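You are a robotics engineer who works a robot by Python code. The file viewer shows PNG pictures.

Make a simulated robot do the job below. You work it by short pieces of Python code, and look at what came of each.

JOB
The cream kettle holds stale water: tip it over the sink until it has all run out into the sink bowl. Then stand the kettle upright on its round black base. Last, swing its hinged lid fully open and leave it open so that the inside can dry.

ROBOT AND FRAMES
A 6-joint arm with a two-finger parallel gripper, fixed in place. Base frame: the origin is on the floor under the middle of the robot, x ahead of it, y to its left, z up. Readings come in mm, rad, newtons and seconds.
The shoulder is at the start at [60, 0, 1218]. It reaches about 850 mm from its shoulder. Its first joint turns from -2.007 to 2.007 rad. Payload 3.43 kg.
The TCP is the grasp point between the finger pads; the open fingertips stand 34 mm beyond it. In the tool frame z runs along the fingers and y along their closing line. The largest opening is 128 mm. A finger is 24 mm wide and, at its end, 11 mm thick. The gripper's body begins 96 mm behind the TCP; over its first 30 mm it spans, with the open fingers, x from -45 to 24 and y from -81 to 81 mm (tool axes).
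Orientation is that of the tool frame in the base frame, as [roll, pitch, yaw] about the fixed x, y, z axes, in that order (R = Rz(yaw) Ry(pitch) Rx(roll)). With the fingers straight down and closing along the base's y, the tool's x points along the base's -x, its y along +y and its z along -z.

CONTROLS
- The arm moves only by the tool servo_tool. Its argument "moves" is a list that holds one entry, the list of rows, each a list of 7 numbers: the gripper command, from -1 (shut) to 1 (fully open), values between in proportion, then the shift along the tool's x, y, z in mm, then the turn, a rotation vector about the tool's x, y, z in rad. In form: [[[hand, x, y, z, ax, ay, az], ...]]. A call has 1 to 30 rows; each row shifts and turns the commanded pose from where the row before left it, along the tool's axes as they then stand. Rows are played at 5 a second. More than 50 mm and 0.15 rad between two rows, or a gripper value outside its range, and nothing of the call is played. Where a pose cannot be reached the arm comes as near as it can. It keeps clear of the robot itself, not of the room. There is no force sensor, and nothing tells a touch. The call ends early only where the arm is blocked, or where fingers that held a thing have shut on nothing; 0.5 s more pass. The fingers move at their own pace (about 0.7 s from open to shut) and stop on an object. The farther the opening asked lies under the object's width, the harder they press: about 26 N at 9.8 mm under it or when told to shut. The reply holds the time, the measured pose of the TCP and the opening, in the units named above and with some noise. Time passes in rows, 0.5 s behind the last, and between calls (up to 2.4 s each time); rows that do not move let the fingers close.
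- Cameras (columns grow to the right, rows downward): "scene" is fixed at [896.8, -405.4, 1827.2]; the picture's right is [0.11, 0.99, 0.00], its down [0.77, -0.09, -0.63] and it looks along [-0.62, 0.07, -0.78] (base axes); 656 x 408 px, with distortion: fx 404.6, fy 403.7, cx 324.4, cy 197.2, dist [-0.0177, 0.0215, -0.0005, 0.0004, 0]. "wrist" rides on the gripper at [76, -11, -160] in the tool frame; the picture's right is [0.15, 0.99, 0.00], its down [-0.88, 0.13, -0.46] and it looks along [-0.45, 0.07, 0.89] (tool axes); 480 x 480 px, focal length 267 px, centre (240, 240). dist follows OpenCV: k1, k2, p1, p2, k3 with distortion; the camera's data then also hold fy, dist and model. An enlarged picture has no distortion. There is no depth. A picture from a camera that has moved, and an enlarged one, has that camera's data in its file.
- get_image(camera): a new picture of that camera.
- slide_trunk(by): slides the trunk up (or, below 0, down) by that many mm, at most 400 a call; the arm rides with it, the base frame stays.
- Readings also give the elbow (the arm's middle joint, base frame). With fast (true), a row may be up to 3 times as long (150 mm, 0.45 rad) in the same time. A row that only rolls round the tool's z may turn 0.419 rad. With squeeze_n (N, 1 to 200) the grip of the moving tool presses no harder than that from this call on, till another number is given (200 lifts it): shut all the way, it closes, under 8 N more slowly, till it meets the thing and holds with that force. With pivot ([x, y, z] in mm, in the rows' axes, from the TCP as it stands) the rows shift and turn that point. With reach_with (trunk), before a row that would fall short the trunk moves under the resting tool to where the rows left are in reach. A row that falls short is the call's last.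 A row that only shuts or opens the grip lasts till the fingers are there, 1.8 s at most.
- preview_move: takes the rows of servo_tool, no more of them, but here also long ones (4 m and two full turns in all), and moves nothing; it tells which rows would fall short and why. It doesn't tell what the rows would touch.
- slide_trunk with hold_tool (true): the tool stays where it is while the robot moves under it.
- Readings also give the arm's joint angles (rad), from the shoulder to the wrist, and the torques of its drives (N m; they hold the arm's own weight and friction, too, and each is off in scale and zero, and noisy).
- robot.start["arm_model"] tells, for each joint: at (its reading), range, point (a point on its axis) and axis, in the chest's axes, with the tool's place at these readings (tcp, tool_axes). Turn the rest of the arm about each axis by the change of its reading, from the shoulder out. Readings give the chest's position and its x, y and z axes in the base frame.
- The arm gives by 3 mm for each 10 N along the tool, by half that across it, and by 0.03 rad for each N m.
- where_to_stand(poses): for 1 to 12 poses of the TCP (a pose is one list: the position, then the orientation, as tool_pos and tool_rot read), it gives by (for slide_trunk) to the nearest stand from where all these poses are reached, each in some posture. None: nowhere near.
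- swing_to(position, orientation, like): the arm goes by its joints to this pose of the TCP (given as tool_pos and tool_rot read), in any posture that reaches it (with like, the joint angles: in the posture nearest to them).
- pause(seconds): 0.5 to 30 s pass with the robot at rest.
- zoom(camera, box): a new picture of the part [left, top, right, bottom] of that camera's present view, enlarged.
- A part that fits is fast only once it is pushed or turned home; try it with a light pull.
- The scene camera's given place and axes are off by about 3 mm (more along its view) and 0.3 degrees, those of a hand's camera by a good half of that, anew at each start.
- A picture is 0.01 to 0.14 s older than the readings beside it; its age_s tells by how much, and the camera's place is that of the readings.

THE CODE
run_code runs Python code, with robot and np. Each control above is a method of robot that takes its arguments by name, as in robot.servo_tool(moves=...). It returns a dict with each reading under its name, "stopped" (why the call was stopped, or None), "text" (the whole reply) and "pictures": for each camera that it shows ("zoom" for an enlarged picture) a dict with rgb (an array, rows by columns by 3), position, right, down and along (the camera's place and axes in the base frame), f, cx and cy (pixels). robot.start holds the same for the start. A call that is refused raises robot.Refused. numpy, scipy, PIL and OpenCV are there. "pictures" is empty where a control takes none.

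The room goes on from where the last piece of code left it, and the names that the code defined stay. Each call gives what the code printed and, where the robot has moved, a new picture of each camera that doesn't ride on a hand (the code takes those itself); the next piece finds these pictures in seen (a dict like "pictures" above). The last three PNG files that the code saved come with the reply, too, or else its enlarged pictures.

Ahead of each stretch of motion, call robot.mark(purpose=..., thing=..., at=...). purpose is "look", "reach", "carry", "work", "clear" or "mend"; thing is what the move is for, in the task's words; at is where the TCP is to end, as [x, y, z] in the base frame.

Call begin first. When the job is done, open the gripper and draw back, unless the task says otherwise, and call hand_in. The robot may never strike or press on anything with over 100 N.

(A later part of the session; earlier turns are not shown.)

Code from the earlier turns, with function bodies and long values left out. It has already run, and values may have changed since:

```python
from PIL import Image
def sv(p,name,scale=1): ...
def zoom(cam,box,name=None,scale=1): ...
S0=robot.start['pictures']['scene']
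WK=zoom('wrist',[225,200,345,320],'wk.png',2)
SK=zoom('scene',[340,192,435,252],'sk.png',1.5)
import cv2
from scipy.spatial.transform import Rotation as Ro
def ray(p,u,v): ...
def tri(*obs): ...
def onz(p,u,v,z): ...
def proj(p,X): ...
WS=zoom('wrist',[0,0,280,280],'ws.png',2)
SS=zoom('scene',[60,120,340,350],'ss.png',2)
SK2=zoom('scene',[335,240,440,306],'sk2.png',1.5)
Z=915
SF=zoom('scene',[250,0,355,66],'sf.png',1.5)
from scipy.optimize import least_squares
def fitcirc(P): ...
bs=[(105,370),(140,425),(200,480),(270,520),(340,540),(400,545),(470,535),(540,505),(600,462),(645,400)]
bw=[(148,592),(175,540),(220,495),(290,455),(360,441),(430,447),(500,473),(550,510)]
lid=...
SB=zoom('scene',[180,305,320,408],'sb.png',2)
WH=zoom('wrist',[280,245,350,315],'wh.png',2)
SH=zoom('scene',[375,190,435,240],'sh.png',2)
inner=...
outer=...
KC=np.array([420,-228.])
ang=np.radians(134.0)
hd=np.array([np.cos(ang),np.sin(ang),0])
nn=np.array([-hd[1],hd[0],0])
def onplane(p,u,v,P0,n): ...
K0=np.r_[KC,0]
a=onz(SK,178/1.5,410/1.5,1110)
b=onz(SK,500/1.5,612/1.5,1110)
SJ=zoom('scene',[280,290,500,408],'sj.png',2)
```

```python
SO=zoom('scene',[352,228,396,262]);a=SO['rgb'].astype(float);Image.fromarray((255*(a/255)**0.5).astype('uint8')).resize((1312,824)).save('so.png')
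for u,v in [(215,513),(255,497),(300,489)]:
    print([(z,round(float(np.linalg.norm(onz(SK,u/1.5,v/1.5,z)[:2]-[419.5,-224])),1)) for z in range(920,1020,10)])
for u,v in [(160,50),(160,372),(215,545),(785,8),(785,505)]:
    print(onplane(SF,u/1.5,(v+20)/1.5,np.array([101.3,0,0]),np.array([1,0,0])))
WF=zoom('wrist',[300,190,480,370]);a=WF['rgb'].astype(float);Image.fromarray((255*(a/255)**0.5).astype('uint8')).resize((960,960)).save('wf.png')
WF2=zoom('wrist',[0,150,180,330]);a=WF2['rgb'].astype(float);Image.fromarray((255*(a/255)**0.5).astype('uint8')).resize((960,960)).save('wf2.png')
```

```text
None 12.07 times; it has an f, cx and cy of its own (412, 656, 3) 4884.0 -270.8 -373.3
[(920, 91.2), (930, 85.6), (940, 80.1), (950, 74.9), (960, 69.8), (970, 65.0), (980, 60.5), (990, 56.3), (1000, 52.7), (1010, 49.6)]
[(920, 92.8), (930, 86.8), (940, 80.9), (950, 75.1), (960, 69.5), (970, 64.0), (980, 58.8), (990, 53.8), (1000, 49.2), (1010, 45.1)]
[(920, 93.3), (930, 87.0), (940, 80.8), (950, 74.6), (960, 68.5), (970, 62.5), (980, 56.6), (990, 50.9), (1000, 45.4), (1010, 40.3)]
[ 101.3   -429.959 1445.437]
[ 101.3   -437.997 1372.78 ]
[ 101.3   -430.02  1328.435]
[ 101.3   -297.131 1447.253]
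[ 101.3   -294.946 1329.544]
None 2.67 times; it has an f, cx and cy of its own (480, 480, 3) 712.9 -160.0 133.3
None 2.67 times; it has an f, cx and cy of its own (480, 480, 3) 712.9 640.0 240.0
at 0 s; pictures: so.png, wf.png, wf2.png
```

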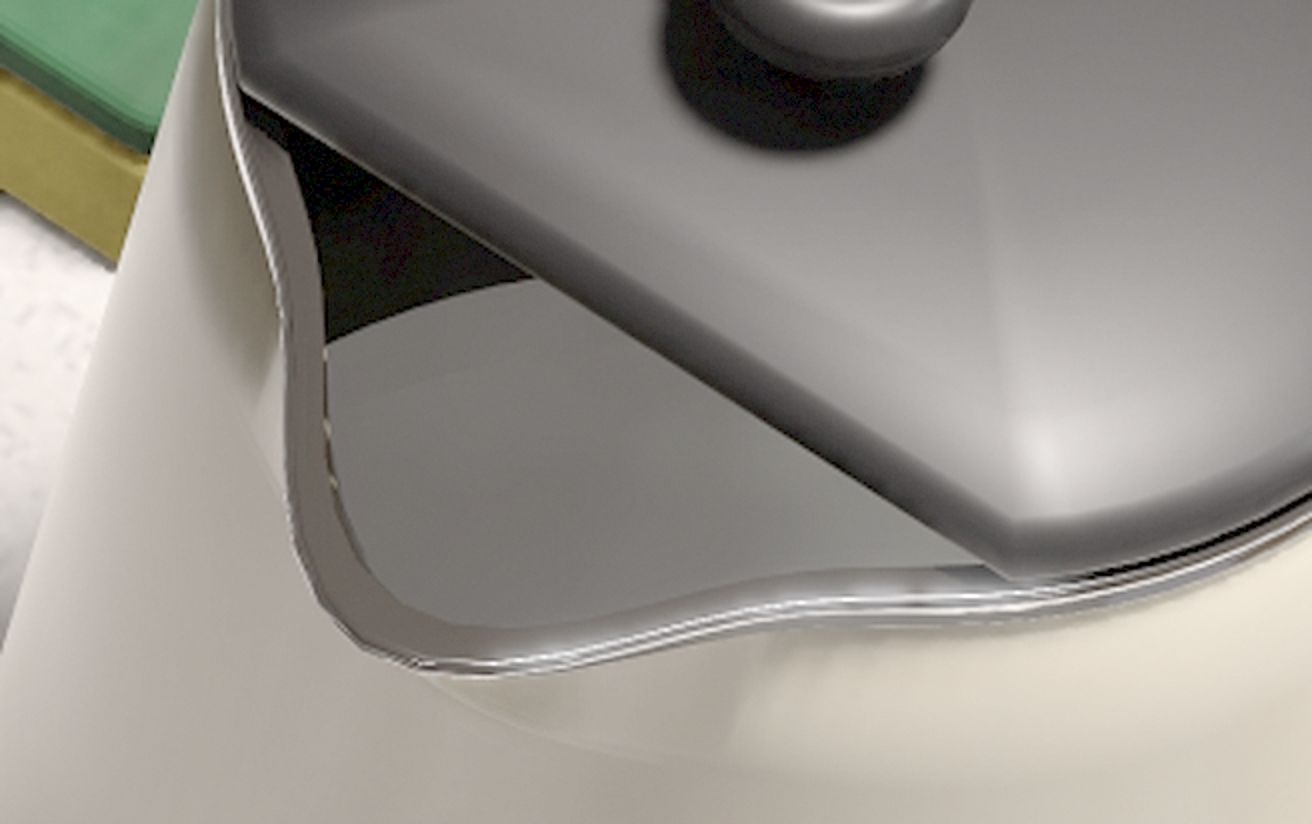

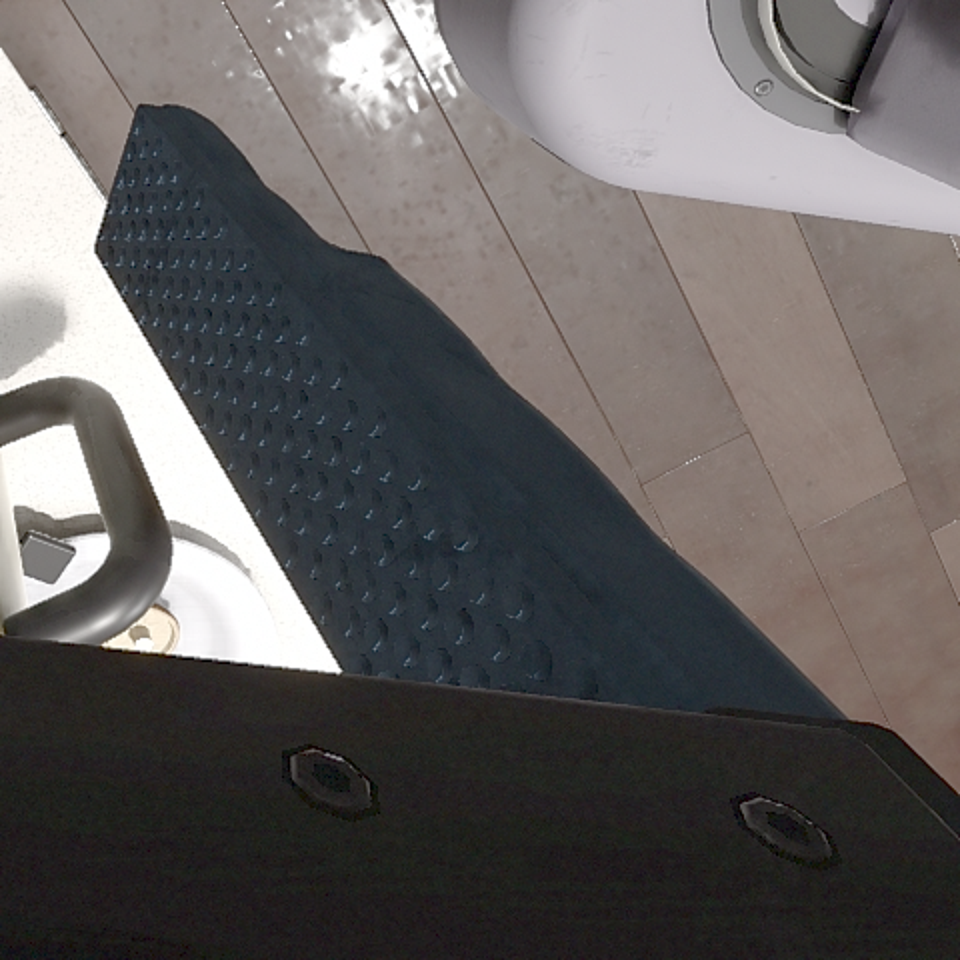

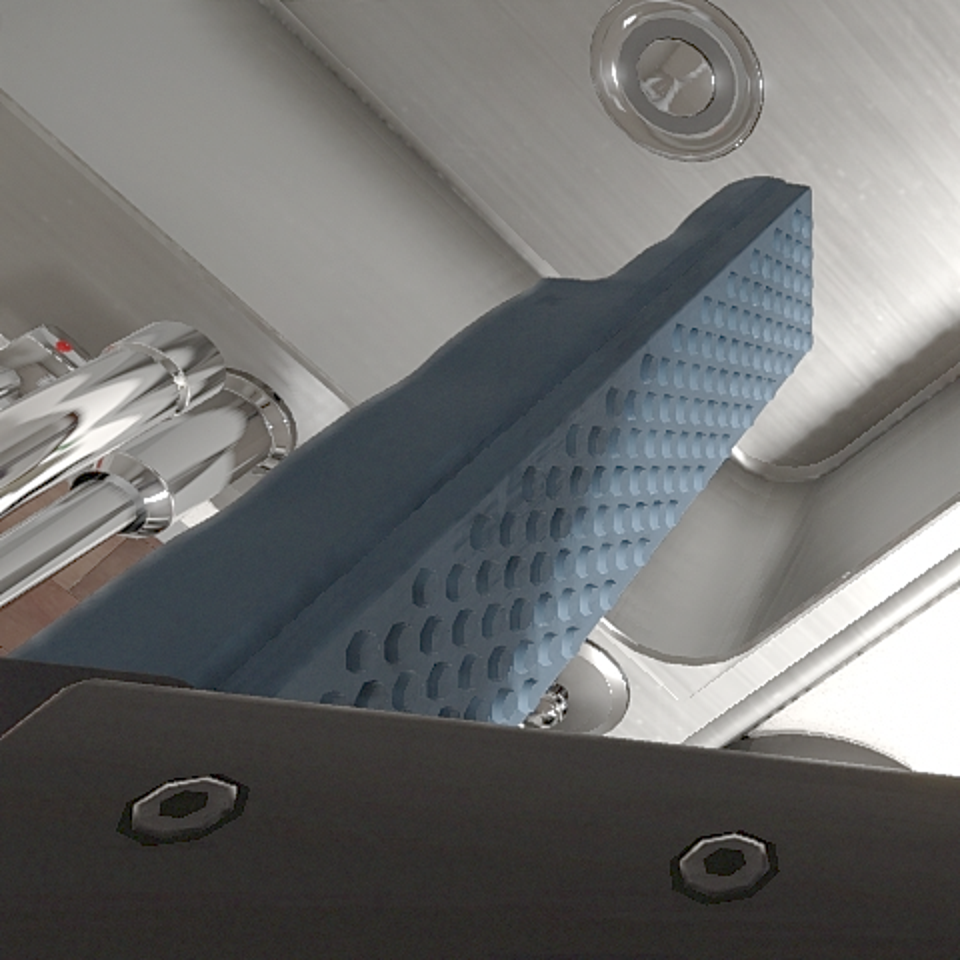

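```python
st=robot.start
def pose(r): return np.array(r['tool_pos'],float),Ro.from_euler('xyz',r['tool_rot']).as_matrix()
p0,R0=pose(st)
for P,pts,y in [(WF2,[(810,188),(812,345),(520,722),(275,695)],-64),(WF,[(138,105),(97,250),(343,672),(640,700)],64)]:
    for u,v in pts:
        X=onplane(P,u/2,v/2,p0+R0[:,1]*y,R0[:,1]);print(R0.T@(X-p0))
print('nozzle',tri((WF2,188/2,358/2),(SS,583/2,200/2)), tri((WF2,145/2,378/2),(SS,578/2,185/2)))
print('collar',tri((WF2,130/2,495/2),(SS,415/2,495/2)))
TB=np.array([358,-809,0.]);TN=tri((WF2,188/2,358/2),(SS,583/2,200/2))[0]
d=TN-TB;d[2]=0;d/=np.linalg.norm(d);tn=np.array([-d[1],d[0],0])
TAP=np.array([onplane(SS,u/2,v/2,TB,tn) for u,v in [(450,545),(410,490),(340,405),(285,330),(275,260),(310,180),(380,115),(460,95),(530,112),(565,150),(583,200)]]);print(TAP)
AM=st['arm_model'];AX=np.array(AM['axis']);PT=np.array(AM['point']);Q0=np.array(AM['at']);RG=np.array(AM['range'])
def fk(q,chest,full=False):
    R=np.eye(3);t=np.zeros(3);pts=[];axs=[]
    for i in range(7):
        pts.append(R@PT[i]+t+chest);axs.append(R@AX[i])
        Ri=Ro.from_rotvec(AX[i]*(q[i]-Q0[i])).as_matrix();ti=PT[i]-Ri@PT[i]
        t=R@ti+t;R=R@Ri
    p=R@np.array(AM['tcp'])+t+chest;Rt=R@np.array(AM['tool_axes']).T
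    return (p,Rt,np.array(pts),np.array(axs)) if full else (p,Rt)
IDX=[0,1,3,4,5,6]
def ik(p,R,q,chest):
    def f(x):
        qq=np.zeros(7);qq[IDX]=x;a,b=fk(qq,chest);return np.r_[a-p,300*Ro.from_matrix(b@R.T).as_rotvec()]
    s=least_squares(f,np.clip(np.array(q)[IDX],RG[IDX,0]+1e-4,RG[IDX,1]-1e-4),bounds=(RG[IDX,0],RG[IDX,1]));qq=np.zeros(7);qq[IDX]=s.x
    return qq,np.linalg.norm(s.fun)
CH=np.array(st['chest position']);print(fk(st['joint angles'],CH))
```

```text
[ 19.104 -64.     17.786]
[ -2.742 -64.     18.64 ]
[ -3.209 -64.    -63.956]
[ 18.622 -64.    -90.269]
[13.894 64.    35.027]
[-8.977 64.    33.321]
[ -9.174  64.    -56.468]
[ 15.265  64.    -85.168]
nozzle (array([ 224.498, -676.978, 1119.003]), [2.6, 2.6]) (array([ 224.565, -677.137, 1134.724]), [4.0, 4.0])
collar (array([ 359.261, -807.956,  991.618]), [3.9, 3.9])
[[ 356.969 -807.981  915.445]
 [ 356.949 -807.961  991.312]
 [ 359.534 -810.517 1096.993]
 [ 359.473 -810.456 1173.026]
 [ 347.607 -798.722 1219.478]
 [ 321.126 -772.535 1252.239]
 [ 286.342 -738.137 1263.547]
 [ 254.344 -706.493 1244.771]
 [ 229.858 -682.279 1204.402]
 [ 221.811 -674.321 1161.753]
 [ 223.077 -675.573 1115.544]]
(array([  88.423, -363.097, 1361.795]), array([[-1.   , -0.   , -0.   ],
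       [-0.   ,  1.   ,  0.003],
       [ 0.   ,  0.003, -1.   ]]))
at 0 s; pictures: none, as the robot has not moved
```

```python
from scipy.spatial.transform import Slerp
from scipy.interpolate import PchipInterpolator, CubicSpline
ZZ=np.array([0,0,1.])
def dirv(a): a=np.radians(a);return np.array([np.cos(a),np.sin(a),0])
def Rtool(hang,al):
    h=dirv(hang);a=np.radians(al);z=-h*np.sin(a)-ZZ*np.cos(a);x=h*np.cos(a)-ZZ*np.sin(a)
    return np.c_[x,np.cross(z,x),z]
def gv(w): return float(np.clip(w/64-1,-1,1))
CMD=dict(p=p0.copy(),R=R0.copy(),g=1.0);LAST=st;LOG=[st]
def rows_of(poses):
    p,R=CMD['p'],CMD['R'];rows=[]
    for q,S,g in poses:
        rows.append([float(g)]+list(map(float,R.T@(q-p)))+list(map(float,Ro.from_matrix(R.T@S).as_rotvec())));p,R=q,S
    return rows
def sample(fn,vmax=40,wmax=0.12,ramp=3):
    s=np.linspace(0,1,400);P=[fn(t) for t in s]
    c=[0]
    for a,b in zip(P[:-1],P[1:]):
        c.append(c[-1]+max(np.linalg.norm(b[0]-a[0])/vmax,Ro.from_matrix(a[1].T@b[1]).magnitude()/wmax)+1e-9)
    n=1
    while True:
        v=np.array([min(1,(i+1)/(ramp+1),(n-i)/(ramp+1)) for i in range(n)])
        if v.sum()>=c[-1]:break
        n+=1
    return [fn(t) for t in np.interp(np.cumsum(v)/v.sum()*c[-1],c,s)]
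def line(p,R,g=None,ctrl=None):
    a,A,g0=CMD['p'].copy(),CMD['R'].copy(),CMD['g'];g=g0 if g is None else g;rv=Ro.from_matrix(A.T@R).as_rotvec();p=np.array(p,float)
    c=(a+p)/2 if ctrl is None else np.array(ctrl,float)
    return lambda t:((1-t)**2*a+2*t*(1-t)*c+t*t*p,A@Ro.from_rotvec(rv*t).as_matrix(),g0+(g-g0)*t)
def play(poses,**kw):
    global LAST
    for i in range(0,len(poses),30):
        ch=poses[i:i+30];r=robot.servo_tool(moves=[rows_of(ch)],**kw);LAST=r;LOG.append(r)
        CMD.update(p=np.array(ch[-1][0]),R=np.array(ch[-1][1]),g=ch[-1][2])
        p,R=pose(r)
        print('t',r['time'],'pos',p,'err',p-CMD['p'],'roterr(tool)',np.degrees(Ro.from_matrix(CMD['R'].T@R).as_rotvec()),'w',r['gripper_width'],'\n q',r['joint angles'],'tau',r['joint torques'],'chest',r['chest position'])
        if r['stopped']:
            print('STOPPED',r['text']);CMD.update(p=p,R=R);break
    return r
K0=np.array([420,-227,0.]);HA=134.5;AL=10
RG_=Rtool(HA,AL);PG=K0+dirv(HA)*120.5+ZZ*1013
PP=PG-RG_[:,2]*150
q,e=ik(PP,RG_,[0.5,0,0,1.8,0,1.2,0],CH);print(q,e)
qg,e=ik(PG,RG_,q,CH);print(qg,e)
B0=np.array([595,-542,0.])
print(ik(B0+dirv(134.6)*120.5+ZZ*1033,Rtool(134.6,12.5),[0.8,1,0,0.6,0,1.3,0],CH))
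ps=sample(line(PP,RG_,gv(70),ctrl=PP-RG_[:,2]*120+[-30,-50,0]),vmax=45)
print(len(ps),robot.preview_move(moves=[rows_of(ps+[(PG,RG_,gv(70))])])['text'])
```

```text
[ 0.385 -0.255  0.     2.294 -0.085  0.945  0.454] 3.0975134962168926e-13
[ 0.424  0.172  0.     2.438 -0.173  0.374  0.527] 3.6350536394319937e-13
(array([ 0.792,  1.137,  0.   ,  0.655, -0.   ,  1.132,  0.   ]), np.float64(3.0985017308001715e-13))
12 would fall short: row 8, 9, 10 (row 8: joint 2 at its end (1 is at the shoulder); short by 45.0 mm and 0.105 rad; another posture of the arm reaches the last pose; with reach_with the robot looks for a place from which the rows are in reach)
at 0 s; pictures: scene
```

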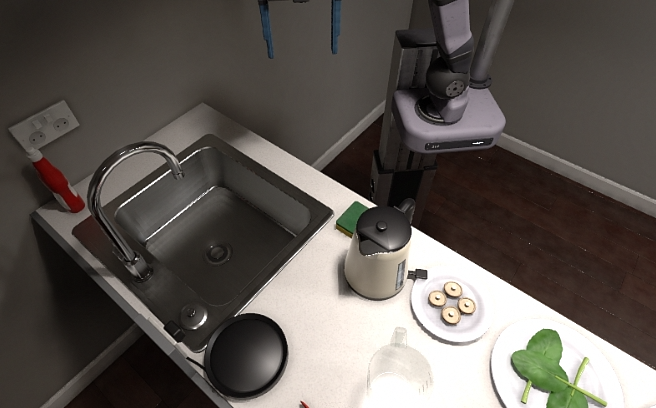

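```python
def chk(ps,q=None,ch=None,show=True):
    q=LAST['joint angles'] if q is None else q;ch=np.array(LAST['chest position']) if ch is None else ch;out=[]
    for p,R,g in ps:
        q,e=ik(p,R,q,ch);out.append(q)
        if show: print(p.round(0),q,round(e,1))
    return np.array(out)
PP=PG+ZZ*150+dirv(HA)*12
ps=sample(line(PP,RG_,gv(70),ctrl=[315,-215,1300]),vmax=45)
chk(ps)
print(len(ps),robot.preview_move(moves=[rows_of(ps+[(PG,RG_,gv(70))])])['text'])
```

```text
[  98. -357. 1360.] [ 1.466  0.128  0.     1.21   0.004  1.801 -1.448] 0.0
[ 116. -345. 1355.] [ 1.415  0.081  0.     1.286  0.01   1.767 -1.364] 0.0
[ 143. -327. 1346.] [ 1.335  0.019  0.     1.391  0.019  1.717 -1.231] 0.0
[ 178. -302. 1332.] [ 1.219 -0.052  0.     1.516  0.027  1.648 -1.044] 0.0
[ 211. -276. 1316.] [ 1.096 -0.11   0.     1.631  0.031  1.573 -0.844] 0.0
[ 242. -250. 1297.] [ 0.966 -0.155  0.     1.739  0.03   1.488 -0.633] 0.0
[ 270. -223. 1274.] [ 0.834 -0.188  0.     1.846  0.022  1.391 -0.412] 0.0
[ 294. -196. 1248.] [ 0.703 -0.21   0.     1.954  0.005  1.28  -0.181] 0.0
[ 313. -170. 1217.] [ 0.577 -0.22   0.     2.067 -0.02   1.156  0.058] 0.0
[ 322. -151. 1191.] [ 0.488 -0.22   0.     2.156 -0.047  1.054  0.242] 0.0
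[ 326. -138. 1172.] [ 0.433 -0.216  0.     2.217 -0.069  0.982  0.367] 0.0
[ 327. -132. 1163.] [ 0.407 -0.213  0.     2.248 -0.081  0.946  0.43 ] 0.0
12 every row is in reach
at 0 s; pictures: scene
```

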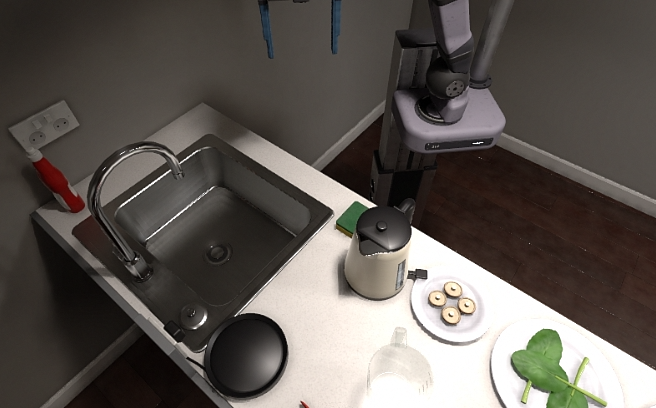

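```python
ZC=912
def Rk(psi,th): return (Ro.from_euler('z',psi,degrees=True)*Ro.from_euler('y',-th,degrees=True)).as_matrix()  # kettle x = handle side
GR=dict(t=np.array([120.5,0,1013-ZC]),R=Rtool(0,AL))
SP=np.array([-85,0,198.])
def kpts():
    P=[[r*np.cos(a),r*np.sin(a),z] for r,z in [(78,0),(76,40),(71,90),(65,145),(60,200)] for a in np.linspace(0,6.283,24)]
    P+=[list(dirv(-60+b)*r+ZZ*22) for r in (100,130) for b in (-6,6)]+[list(SP),[0,0,228],[135,0,60],[133,0,170]]
    P+=[list(GR['t']+GR['R']@np.array([x,y,z])) for x in (-50,30,100) for y in (-85,0,85) for z in (-96,-150,-200)]
    return np.array(P)
TAPD=np.vstack([np.linspace(a,b,8) for a,b in zip(TAP[:-1],TAP[1:])])
def tool_from(local,X,psi,th):
    R=Rk(psi,th);return np.array(X)+R@(GR['t']-local),R@GR['R']
def kettle_of(p,R):
    Rr=R@GR['R'].T;return p-Rr@GR['t'],Rr
def spline(keys,ts=None,g=-1):
    V=np.array([np.r_[tool_from(np.array(l,float),X,psi,th)[0],psi,th] for l,X,psi,th in keys])
    if ts is None:
        d=np.maximum(np.linalg.norm(np.diff(V[:,:3],axis=0),axis=1)/40,np.linalg.norm(np.diff(V[:,3:],axis=0),axis=1)/7);ts=np.r_[0,np.cumsum(d)]
    ts=np.array(ts,float)/ts[-1];f=PchipInterpolator(ts,V)
    def fn(t):
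        v=f(t);return v[:3],Rk(v[3],v[4])@GR['R'],g
    return fn
def report(ps,q):
    for p,R,g in ps:
        q,e=ik(p,R,q,CH);o,Rr=kettle_of(p,R);P=o+kpts()@Rr.T
        dt=np.linalg.norm(P[:,None]-TAPD[None],axis=2).min()-14
        print('tcp',p.round(0),'spout',(o+Rr@SP).round(0),'tilt %.0f zmin %.0f tap %.0f'%(np.degrees(np.arccos(np.clip(Rr[2,2],-1,1))),P[:,2].min(),dt),q[IDX].round(2),round(e,1))
    return q
O=[0,0,0]
keys=[(O,[420,-227,935],134.5,0),(O,[412,-260,990],126,0),(O,[340,-420,1000],76,0),(O,[245,-490,1005],28,8),(SP,[195,-532,1070],9,48),(SP,[230,-532,1000],6,80),(SP,[245,-528,975],6,120)]
ps2=sample(spline(keys));report(ps2,qg)
print(onz(SJ,655/2,720/2,915),onz(SJ,720/2,345/2,1050),onz(SB,60/2,190/2,1050))
```

```text
tcp [ 336. -144. 1045.] spout [ 477. -293. 1142.] tilt 0 zmin 944 tap 407 [ 0.43  0.08  2.4  -0.14  0.5   0.5 ] 0.0
tcp [ 338. -149. 1064.] spout [ 473. -304. 1161.] tilt 0 zmin 963 tap 397 [ 0.44  0.04  2.37 -0.13  0.58  0.51] 0.0
tcp [ 341. -160. 1089.] spout [ 464. -324. 1186.] tilt 0 zmin 988 tap 378 [ 0.46  0.    2.3  -0.12  0.68  0.56] 0.0
tcp [ 345. -178. 1094.] spout [ 449. -355. 1191.] tilt 0 zmin 993 tap 351 [ 0.49  0.04  2.24 -0.14  0.71  0.65] 0.0
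tcp [ 350. -196. 1095.] spout [ 432. -384. 1192.] tilt 0 zmin 994 tap 326 [ 0.52  0.08  2.18 -0.15  0.74  0.74] 0.0
tcp [ 355. -215. 1097.] spout [ 415. -411. 1194.] tilt 0 zmin 996 tap 300 [ 0.55  0.13  2.12 -0.17  0.77  0.84] 0.0
tcp [ 360. -234. 1097.] spout [ 396. -436. 1194.] tilt 0 zmin 996 tap 276 [ 0.58  0.18  2.05 -0.18  0.8   0.93] 0.0
tcp [ 364. -253. 1098.] spout [ 376. -458. 1195.] tilt 0 zmin 997 tap 253 [ 0.61  0.23  1.97 -0.19  0.83  1.02] 0.0
tcp [ 367. -272. 1099.] spout [ 356. -477. 1196.] tilt 0 zmin 998 tap 226 [ 0.64  0.29  1.9  -0.19  0.87  1.11] 0.0
tcp [ 369. -291. 1100.] spout [ 334. -494. 1197.] tilt 0 zmin 999 tap 200 [ 0.67  0.34  1.82 -0.19  0.91  1.19] 0.0
tcp [ 369. -310. 1102.] spout [ 311. -507. 1199.] tilt 0 zmin 1001 tap 177 [ 0.7   0.38  1.74 -0.2   0.95  1.27] 0.0
tcp [ 366. -329. 1104.] spout [ 285. -519. 1200.] tilt 0 zmin 1002 tap 157 [ 0.73  0.43  1.67 -0.19  1.    1.34] 0.0
tcp [ 362. -348. 1106.] spout [ 259. -528. 1200.] tilt 1 zmin 1002 tap 141 [ 0.77  0.47  1.59 -0.18  1.05  1.41] 0.0
tcp [ 357. -367. 1108.] spout [ 233. -534. 1199.] tilt 2 zmin 1001 tap 131 [ 0.82  0.52  1.51 -0.16  1.1   1.46] 0.0
tcp [ 351. -386. 1111.] spout [ 208. -539. 1198.] tilt 3 zmin 1000 tap 126 [ 0.86  0.56  1.42 -0.14  1.15  1.52] 0.0
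tcp [ 345. -405. 1114.] spout [ 184. -542. 1196.] tilt 4 zmin 999 tap 114 [ 0.9   0.61  1.33 -0.11  1.2   1.57] 0.0
tcp [ 340. -423. 1117.] spout [ 162. -543. 1193.] tilt 6 zmin 997 tap 104 [ 0.95  0.66  1.23 -0.08  1.25  1.62] 0.0
tcp [ 338. -442. 1122.] spout [ 146. -542. 1189.] tilt 8 zmin 994 tap 97 [ 0.99  0.72  1.11 -0.03  1.31  1.67] 0.0
tcp [ 345. -456. 1128.] spout [ 140. -542. 1177.] tilt 13 zmin 986 tap 91 [1.03 0.78 0.99 0.05 1.36 1.7 ] 0.0
tcp [ 357. -467. 1133.] spout [ 144. -540. 1161.] tilt 18 zmin 975 tap 89 [1.07 0.83 0.9  0.14 1.4  1.72] 0.0
tcp [ 370. -475. 1138.] spout [ 151. -538. 1142.] tilt 24 zmin 965 tap 84 [1.1  0.86 0.83 0.25 1.41 1.73] 0.0
tcp [ 382. -483. 1143.] spout [ 162. -536. 1123.] tilt 30 zmin 956 tap 83 [1.13 0.89 0.8  0.36 1.39 1.72] 0.0
tcp [ 393. -489. 1148.] spout [ 174. -534. 1103.] tilt 37 zmin 949 tap 83 [1.16 0.9  0.8  0.47 1.37 1.7 ] 0.0
tcp [ 400. -495. 1154.] spout [ 187. -532. 1083.] tilt 43 zmin 945 tap 83 [1.2  0.9  0.83 0.59 1.33 1.66] 0.0
tcp [ 402. -501. 1160.] spout [ 198. -532. 1065.] tilt 50 zmin 943 tap 82 [1.24 0.89 0.88 0.71 1.3  1.58] 0.0
tcp [ 398. -506. 1166.] spout [ 205. -532. 1048.] tilt 57 zmin 945 tap 73 [1.28 0.88 0.93 0.84 1.29 1.49] 0.0
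tcp [ 390. -510. 1172.] spout [ 212. -532. 1033.] tilt 63 zmin 950 tap 61 [1.33 0.88 0.99 0.97 1.3  1.39] 0.0
tcp [ 379. -514. 1178.] spout [ 218. -532. 1019.] tilt 70 zmin 958 tap 53 [1.38 0.89 1.04 1.09 1.33 1.29] 0.0
tcp [ 367. -517. 1183.] spout [ 225. -532. 1006.] tilt 77 zmin 967 tap 48 [1.43 0.91 1.07 1.2  1.38 1.2 ] 0.0
tcp [ 354. -520. 1187.] spout [ 234. -532.  995.] tilt 83 zmin 979 tap 45 [1.47 0.94 1.08 1.31 1.45 1.13] 0.0
tcp [ 338. -522. 1191.] spout [ 241. -532.  986.] tilt 90 zmin 986 tap 46 [1.51 0.99 1.08 1.39 1.53 1.07] 0.0
tcp [ 318. -524. 1194.] spout [ 246. -532.  979.] tilt 97 zmin 979 tap 42 [1.55 1.04 1.07 1.47 1.61 1.02] 0.0
tcp [ 295. -526. 1197.] spout [ 248. -531.  975.] tilt 103 zmin 975 tap 41 [1.6  1.1  1.05 1.55 1.71 0.99] 0.0
tcp [ 269. -528. 1199.] spout [ 248. -530.  973.] tilt 110 zmin 973 tap 47 [1.64 1.17 1.01 1.62 1.81 0.98] 0.0
tcp [ 248. -529. 1201.] spout [ 247. -529.  973.] tilt 115 zmin 973 tap 56 [1.66 1.23 0.97 1.67 1.88 0.99] 0.0
tcp [ 234. -530. 1201.] spout [ 246. -528.  974.] tilt 118 zmin 974 tap 63 [1.68 1.27 0.94 1.71 1.93 1.  ] 0.0
tcp [ 226. -530. 1201.] spout [ 245. -528.  975.] tilt 120 zmin 975 tap 67 [1.69 1.29 0.92 1.73 1.95 1.01] 0.0
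[ 703.583 -246.377  915.   ] [ 623.136 -224.604 1050.   ] [ 570.432 -663.838 1050.   ]
at 0 s; pictures: none, as the robot has not moved
```

```python
robot.mark(purpose='reach',thing='cream kettle',at=[float(x) for x in PG.round(1)])
r=play(ps)
W1=robot.get_image(camera='wrist')['pictures']['wrist'];r1=r
def svg(p,name,scale=2,gam=0.6):
    a=p['rgb'].astype(float);im=Image.fromarray((255*(a/255)**gam).astype('uint8'));im.resize((int(im.width*scale),int(im.height*scale)),Image.LANCZOS).save(name)
svg(W1,'w1.png')
W1z=zoom('wrist',[140,140,330,330]);svg(W1z,'w1z.png')
```

```text
t 3.2 pos [ 327.5 -133.7 1162.9] err [ 0.37  -1.206 -0.1  ] roterr(tool) [0.058 0.088 0.139] w 68.7 
 q [0.407, -0.213, 0.0, 2.251, -0.082, 0.942, 0.433] tau [-0.6, -3.5, -0.53, -6.08, -0.2, -0.22, 0.02] chest [-0.1, 0.7, 1217.0]
None 2.53 times; it has an f, cx and cy of its own (480, 480, 3) 675.4 252.6 252.6
at 3 s; pictures: scene, w1.png, w1z.png
```

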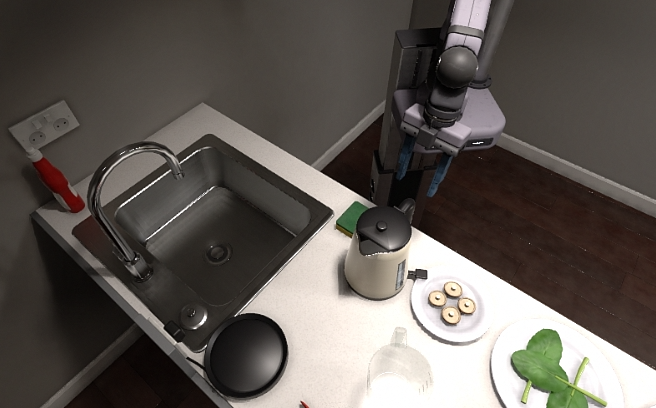

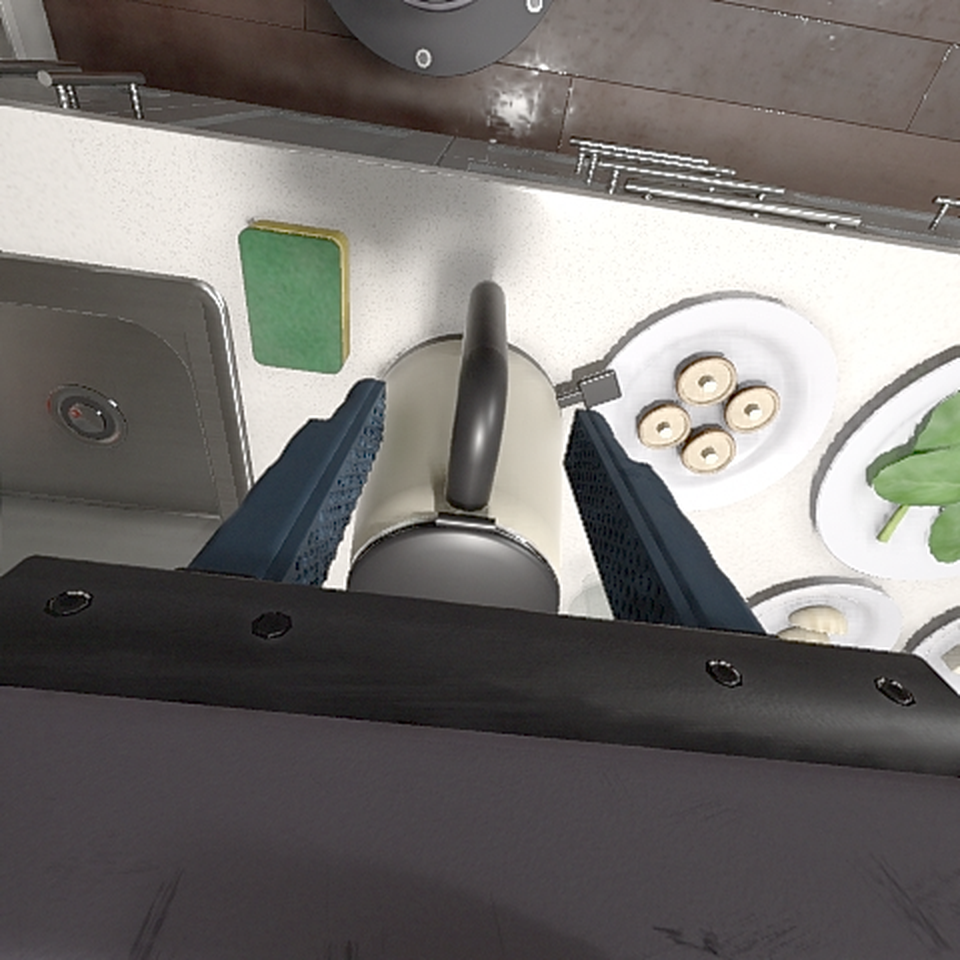

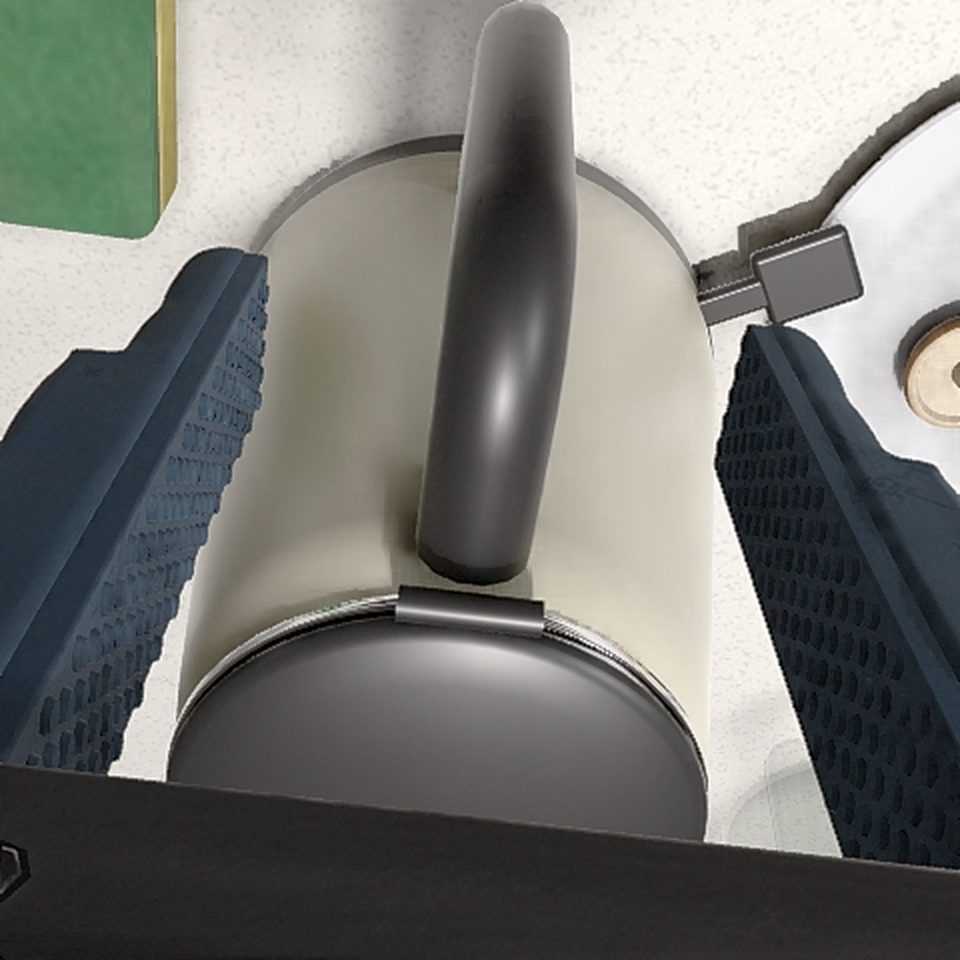

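```python
W1a=zoom('wrist',[60,70,220,230]);W1b=zoom('wrist',[240,90,400,250]);W1c=zoom('wrist',[0,150,110,260])
SF1=zoom('scene',[375,150,465,206]);svg(SF1,'sf1.png')
SA=zoom('scene',[265,225,375,295]);SA2=zoom('scene',[290,170,400,240]);SA3=zoom('scene',[400,225,510,295]);SA4=zoom('scene',[400,260,510,330]);SD=zoom('scene',[170,225,270,288])
def rect(p,c,z,half=100,res=0.5):
    g=np.arange(-half,half,res);Y,X=np.meshgrid(g+c[1],g+c[0]);uv=proj(p,np.c_[X.ravel(),Y.ravel(),np.full(X.size,z)])-0.5
    return cv2.remap(p['rgb'],uv[:,0].reshape(X.shape).astype('f4'),uv[:,1].reshape(X.shape).astype('f4'),cv2.INTER_CUBIC)
def hp(a):
    a=cv2.cvtColor(a,cv2.COLOR_RGB2GRAY).astype('f4');return np.clip(cv2.GaussianBlur(a,(0,0),1)-cv2.GaussianBlur(a,(0,0),5),-8,8)
def match(pa,pb,c,z=912,h=18,s=20):
    A=hp(rect(pa,c,z,h));B=hp(rect(pb,c,z,h+s));m=cv2.matchTemplate(B,A,cv2.TM_CCOEFF_NORMED);i,j=np.unravel_index(m.argmax(),m.shape)
    return np.array([i*0.5-s,j*0.5-s]),m.max()
M=[]
for c,sp,w0,w1 in [((350,-350),SA,WK,W1a),((330,-335),SA,WK,W1a),((380,-370),SA,WK,W1a),((190,-260),SA2,WK,W1a),((165,-280),SA2,WK,W1a),((150,-300),SA2,WS,W1a),((340,-100),SA3,WH,W1b),((365,-95),SA3,WH,W1b),((375,-60),SA3,WH,W1b),((410,-20),SA3,WH,W1b),((410,-410),SA,WK,W1a)]:
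    a=match(sp,w0,c);b=match(sp,w1,c);print(c,a,b);M.append((c,sp,w0,w1,a,b))
svg(W1c,'w1c.png');svg(SD,'sd.png')
```

```text
None 3.00 times; it has an f, cx and cy of its own (480, 480, 3) 802.1 540.0 510.0
None 3.00 times; it has an f, cx and cy of its own (480, 480, 3) 802.1 0.0 450.0
None 4.36 times; it has an f, cx and cy of its own (480, 480, 3) 1166.6 1047.3 392.7
None 7.27 times; it has an f, cx and cy of its own (412, 656, 3) 2941.5 -368.0 345.5
None 5.86 times; it has an f, cx and cy of its own (412, 656, 3) 2369.2 353.6 -163.5
None 5.87 times; it has an f, cx and cy of its own (412, 656, 3) 2374.9 206.9 159.7
None 5.84 times; it has an f, cx and cy of its own (412, 656, 3) 2363.6 -436.8 -163.1
None 5.83 times; it has an f, cx and cy of its own (412, 656, 3) 2358.0 -435.0 -367.2
None 6.49 times; it has an f, cx and cy of its own (412, 656, 3) 2625.8 1007.3 -181.1
(350, -350) (array([ 2.5, -7. ]), np.float32(0.39946187)) (array([-11.5,  -8. ]), np.float32(0.13506845))
(330, -335) (array([ 2.5, -7. ]), np.float32(0.97403455)) (array([ 0. , -3.5]), np.float32(0.44205958))
(380, -370) (array([ 17.5, -20. ]), np.float32(0.42340845)) (array([ 17.5, -17.5]), np.float32(0.09832616))
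(190, -260) (array([-16., -14.]), np.float32(0.6560247)) (array([ 17.5, -20. ]), np.float32(0.5374713))
(165, -280) (array([10.5, -3.5]), np.float32(0.90382385)) (array([ 1., -4.]), np.float32(0.9259857))
(150, -300) (array([ 3. , -7.5]), np.float32(0.26287234)) (array([ 1., -4.]), np.float32(0.32196867))
(340, -100) (array([ 2.5, -7. ]), np.float32(0.20306012)) (array([ 1. , -3.5]), np.float32(0.5378365))
(365, -95) (array([ 2.5, -7. ]), np.float32(0.17347841)) (array([ 1. , -3.5]), np.float32(0.94550437))
(375, -60) (array([ 2.5, -7.5]), np.float32(0.4400142)) (array([ 1., -4.]), np.float32(0.9244858))
(410, -20) (array([ 2. , -7.5]), np.float32(0.25230685)) (array([ 0.5, -4. ]), np.float32(0.7287959))
(410, -410) (array([-20., -20.]), np.float32(0.0)) (array([-20., -20.]), np.float32(0.0))
at 3 s; pictures: sf1.png, w1c.png, sd.png
```

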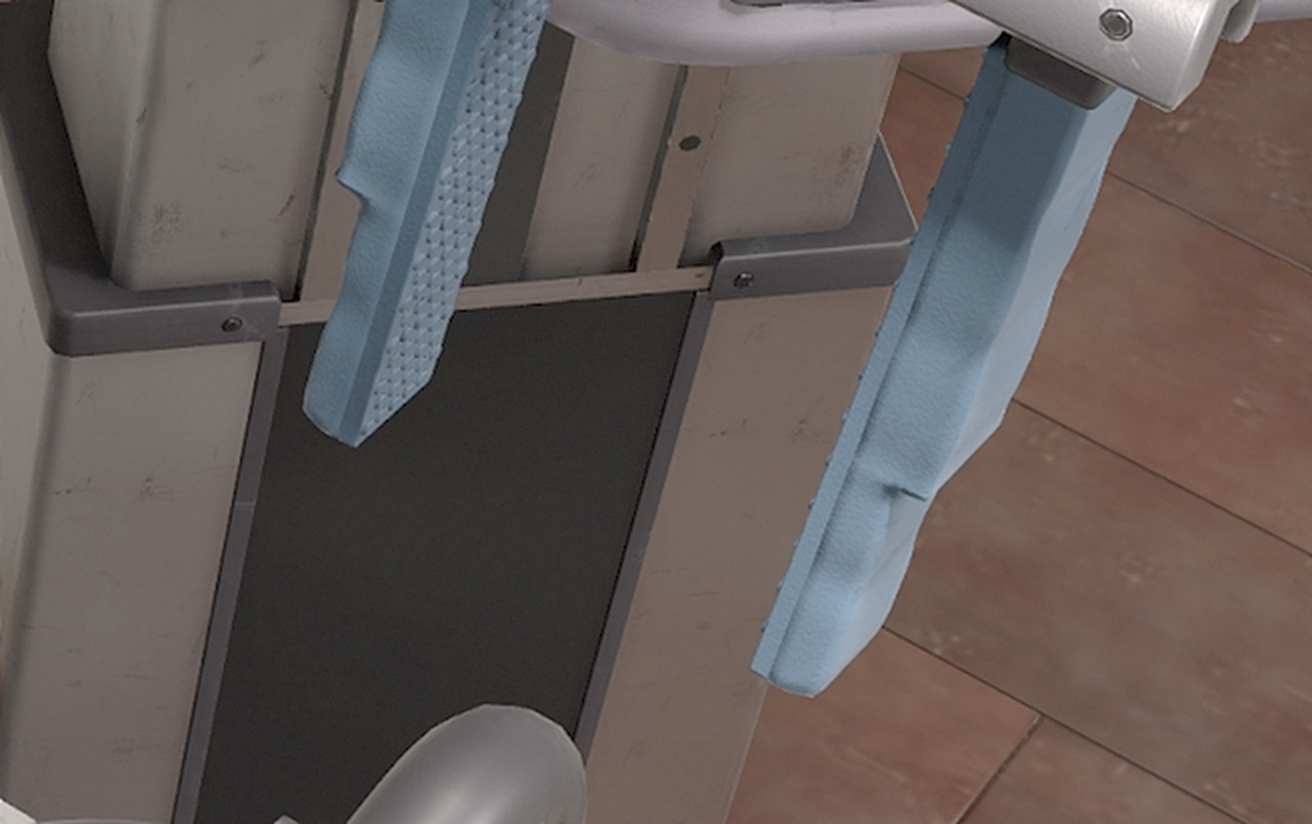

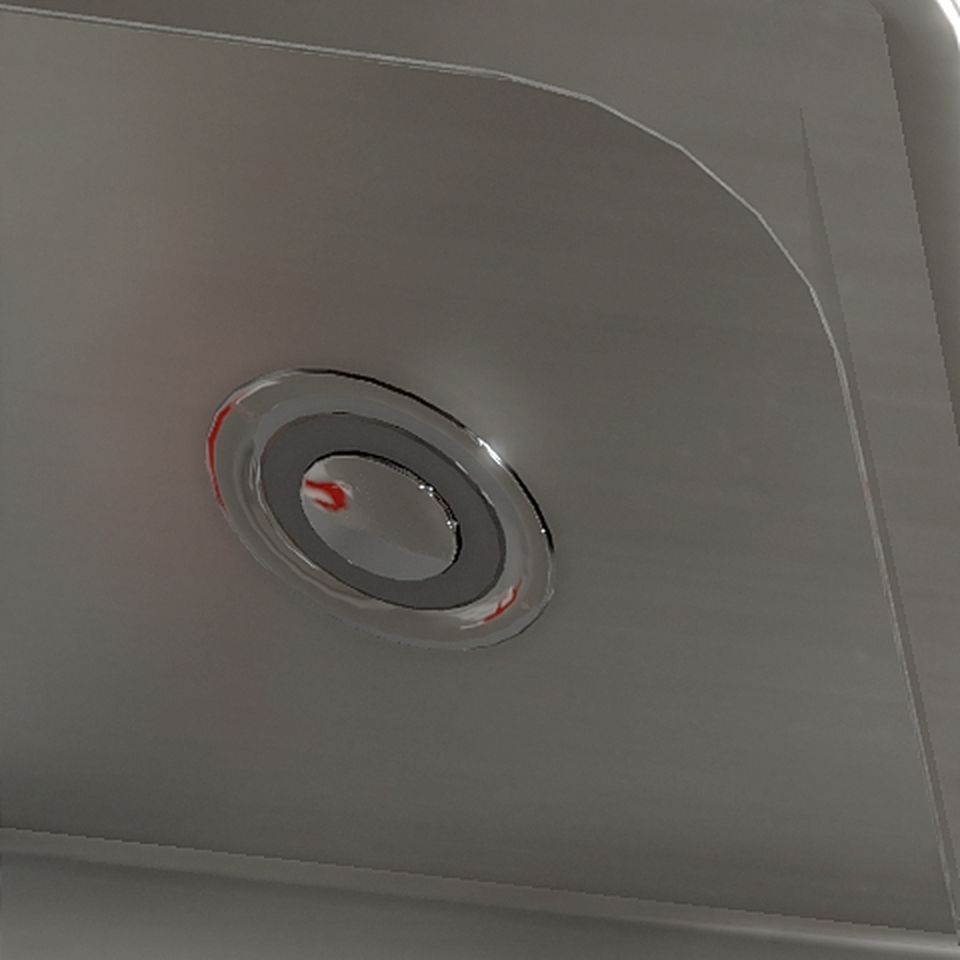

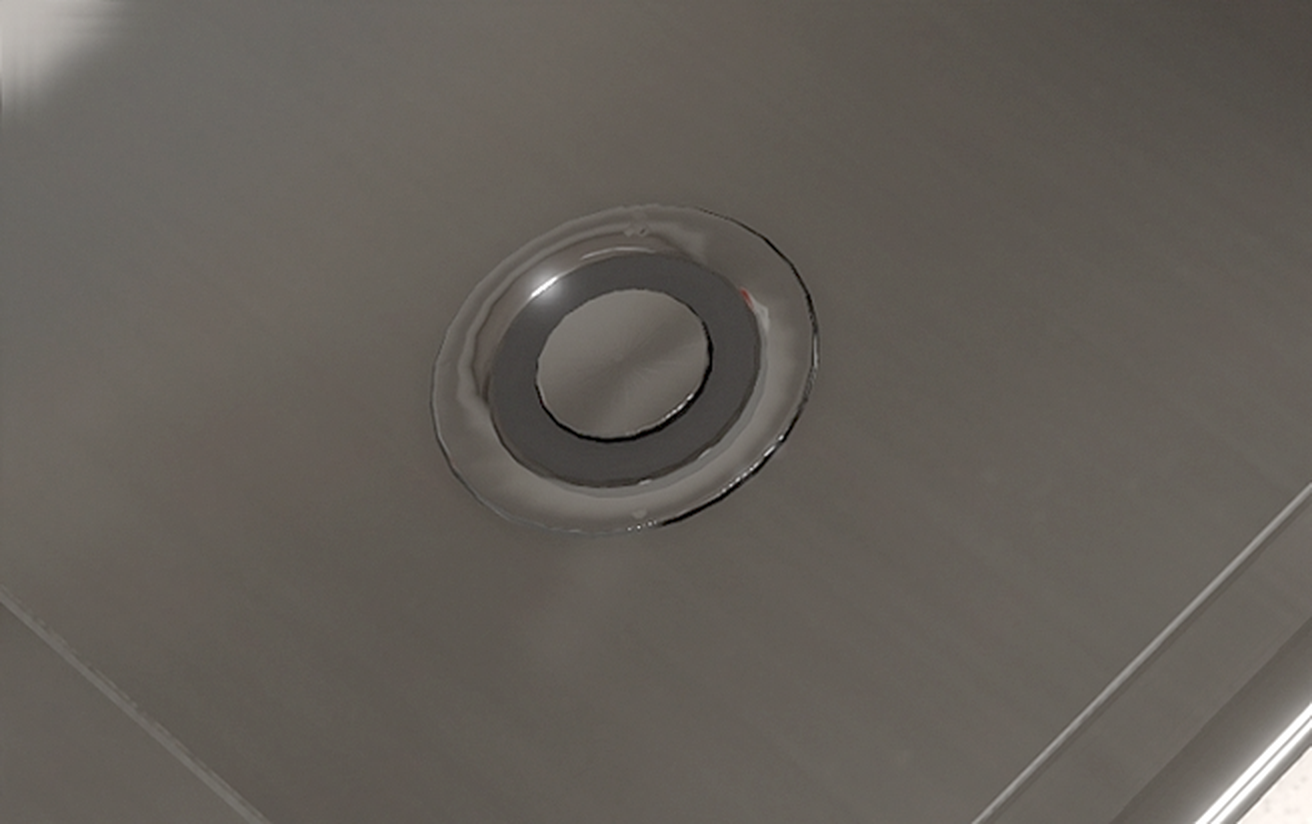

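```python
def iswrist(p): return abs(p['position'][2]-1827.2)>1
CAL=np.zeros(12)
def cor(p,c=None):
    c=CAL if c is None else c;c=c[6:12] if iswrist(p) else c[:6]
    A=np.c_[p['right'],p['down'],p['along']];B=A@Ro.from_rotvec(c[:3]*1e-3).as_matrix()
    q=dict(p);q.update(position=p['position']+A@c[3:6],right=B[:,0],down=B[:,1],along=B[:,2]);return q
OBS=[]
def addc(c,sp,others):
    o=[(sp,*proj(sp,[*c,912])[0])]+[(w,*proj(w,[c[0]+d[0],c[1]+d[1],912])[0]) for w,d in others];OBS.append((o,True))
addc((330,-335),SA,[(WK,(2.5,-7)),(W1a,(0.3,-3.6))]);addc((150,-300),SA2,[(WS,(3,-7.5)),(W1a,(1,-4))]);addc((340,-100),SA3,[(WH,(2.5,-7)),(W1b,(1,-3.5))]);addc((410,-20),SA3,[(WH,(2,-7.5)),(W1b,(0.5,-4))])
OBS.append(([(SD,624/2,363/2),(W1c,379/2,516/2),(WF2,677/2,81/2)],False))
OBS.append(([(SH,560/2,325/2),(W1z,469/2,611/2)],False))
OBS.append(([(WF2,188/2,358/2),(SS,583/2,200/2)],False))
p1,R1=pose(r1)
FO=[(SF1,357/2,447/2,r1,-1,-1),(SF1,430/2,380/2,r1,1,-1),(SF1,751/2,668/2,r1,-1,1),(SF,224/1.5,545/1.5,st,-1,-1),(SF,773/1.5,508/1.5,st,-1,1),
    (WF2,810/2,188/2,st,1,-1),(WF2,810/2,348/2,st,-1,-1),(WF,138/2,105/2,st,1,1),(WF,97/2,250/2,st,-1,1),(W1z,266/2,256/2,r1,1,-1),(W1z,749/2,325/2,r1,1,1),(W1z,717/2,468/2,r1,-1,1)]
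def res(x):
    c=x[:12];out=list(c/np.array([5,5,5,3,3,5,3,3,3,1.7,1.7,3]))+[(x[13]-12)/.7,(x[14]-1)/1,(x[15]-34)/.7]
    for o,onc in OBS:
        oo=[(cor(p,c),u,v) for p,u,v in o];X=tri(*oo)[0]
        for a in oo:
            P,d=ray(*a);out+=list(np.cross(X-P,d)/0.8)
        if onc: out.append((X[2]-x[12])/0.5)
    for P,u,v,r,sx,sy in FO:
        p,R=pose(r);X=p+R@np.array([sx*x[13],sy*(r['gripper_width']/2+x[14]),x[15]]);o,d=ray(cor(P,c),u,v);out+=list(np.cross(X-o,d)/0.8)
    return np.array(out)
s=least_squares(res,np.r_[np.zeros(12),912,12,1,34],diff_step=None,x_scale=1.0);print(s.x,s.cost,np.abs(s.fun).max());CAL=s.x[:12];BA=s.x
print('hinge',tri((cor(SH),560/2,325/2),(cor(W1z),469/2,611/2)))
b1=[(262,250),(300,207),(350,175),(400,157),(455,150),(585,178),(640,218),(685,275)]
for z in (920,924,928):
    print(z,fitcirc([onz(cor(SK2),u/1.5,v/1.5,z) for u,v in bs])[:2],fitcirc([onz(cor(WK),u/2,v/2,z) for u,v in bw])[:2],fitcirc([onz(cor(W1z),u/2,v/2,z) for u,v in b1])[:2])
for z in (1105,1110,1115): print(z,fitcirc([onz(cor(SK),u/1.5,v/1.5,z) for u,v in lid])[:2])
for z in (925,930,935,940):
    print(z,fitcirc([onz(cor(SB),u/2,v/2,z) for u,v in inner])[:2],fitcirc([onz(cor(SB),u/2,v/2,z) for u,v in outer])[:2])
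foot=[(958,420),(935,530),(870,635),(770,712),(650,754),(580,758),(500,742)]
print('foot',fitcirc([onz(cor(SB),u/2,v/2,s.x[12]) for u,v in foot]))
```

```text
[ -4.31   -2.548   3.044   0.311   0.076   1.591  -0.225   3.72    1.42    0.512   1.995   4.498 911.186  11.745   1.106  33.938] 11.885135836031246 1.4993776634884421
hinge (array([ 380.397, -182.807, 1109.367]), [0.3, 0.3])
920 (array([ 419.543, -227.679]), np.float64(78.7)) (array([ 426.993, -226.049]), np.float64(76.3)) (array([ 425.379, -228.462]), np.float64(77.9))
924 (array([ 421.646, -228.462]), np.float64(78.3)) (array([ 424.251, -227.041]), np.float64(75.8)) (array([ 423.562, -226.805]), np.float64(77.1))
928 (array([ 423.749, -229.245]), np.float64(78.0)) (array([ 421.509, -228.033]), np.float64(75.3)) (array([ 421.745, -225.149]), np.float64(76.3))
1105 (array([ 421.332, -225.727]), np.float64(59.2))
1110 (array([ 424.623, -226.97 ]), np.float64(58.8))
1115 (array([ 427.915, -228.214]), np.float64(58.4))
925 (array([ 595.776, -544.659]), np.float64(79.5)) (array([ 594.046, -545.764]), np.float64(89.9))
930 (array([ 597.442, -543.883]), np.float64(79.1)) (array([ 595.721, -544.983]), np.float64(89.4))
935 (array([ 599.108, -543.108]), np.float64(78.6)) (array([ 597.396, -544.201]), np.float64(88.9))
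940 (array([ 600.773, -542.333]), np.float64(78.2)) (array([ 599.072, -543.42 ]), np.float64(88.4))
foot (array([ 597.838, -543.642]), np.float64(87.8), array([-0.5,  0.5,  0.6, -0.5, -0.5, -0.1,  0.4]))
at 3 s; pictures: none, as the robot has not moved
```

```python
ZC=911.2;K0=np.array([423,-227,0.]);HA=134.0;hd=dirv(HA);nn=dirv(HA+90)
for (ul,ur,v,z) in [(478,571,60,985),(457,577,200,1070),(418,532,540,1086)]:
    a=onz(cor(W1z),ul/2,(v-6)/2,z);b=onz(cor(W1z),ur/2,(v+6)/2,z);print('lat',(a-K0)@nn,(b-K0)@nn,'r',((a+b)/2-K0)@hd)
for u,v in [(232,342),(430,275),(528,325),(565,440),(626,600),(630,700),(540,810)]:
    X=onplane(cor(WH),u/2,v/2,K0,nn);print((u,v),X,'r',(X-K0)@hd)
print('knob',onplane(cor(SK),430/1.5,335/1.5,K0,np.array([0.94,-0.35,0])),'spout',onz(cor(SK2),272/1.5,145/1.5,1106)-K0)
```

```text
lat 11.585119420214035 -10.527490929951654 r 125.32753544023252
lat 12.566486013487596 -9.63734760200153 r 128.12432655517642
lat 11.006481072698863 -12.48405845398345 r 60.264258140644934
(232, 342) [ 370.267 -172.393  946.71 ] r 75.91261495626884
(430, 275) [ 343.558 -144.735  958.754] r 114.36127356979746
(528, 325) [ 335.318 -136.203  985.659] r 126.22336352111404
(565, 440) [ 337.185 -138.136 1017.796] r 123.53586634007436
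(626, 600) [ 338.601 -139.603 1059.098] r 121.49671068004479
(630, 700) [ 342.62  -143.764 1079.164] r 115.71204753534002
(540, 810) [ 355.74  -157.35  1091.179] r 96.82519274065892
knob [ 421.101 -232.1   1118.393] spout [  61.344  -52.977 1106.   ]
at 3 s; pictures: none, as the robot has not moved
```

```python
RG_=Rtool(HA,AL);PG=K0+hd*122.5+nn*0.5+ZZ*1013
robot.mark(purpose='reach',thing='cream kettle',at=[float(x) for x in PG.round(1)])
ps=sample(line(PG,RG_,gv(50)),vmax=35,ramp=2)
r=play(ps+[(PG,RG_,gv(50)),(PG,RG_,-1)]);r2=r
W2=robot.get_image(camera='wrist')['pictures']['wrist'];svg(W2,'w2.png')
S2=zoom('scene',[320,170,450,310]);svg(S2,'s2.png',gam=0.8)
S2k=zoom('scene',[340,192,435,252])
```

```text
t 5.5 pos [ 336.2 -139.3 1013.8] err [-1.345 -0.072  0.8  ] roterr(tool) [0.013 0.088 0.268] w 23.5 
 q [0.419, 0.173, 0.0, 2.435, -0.173, 0.379, 0.545] tau [-0.67, -7.15, -0.53, -3.82, -0.14, -0.42, -0.07] chest [-0.3, 0.7, 1217.0]
None 2.93 times; it has an f, cx and cy of its own (412, 656, 3) 1183.9 150.3 79.8
None 6.83 times; it has an f, cx and cy of its own (412, 656, 3) 2764.6 -103.7 35.4
at 6 s; pictures: scene, w2.png, s2.png
```

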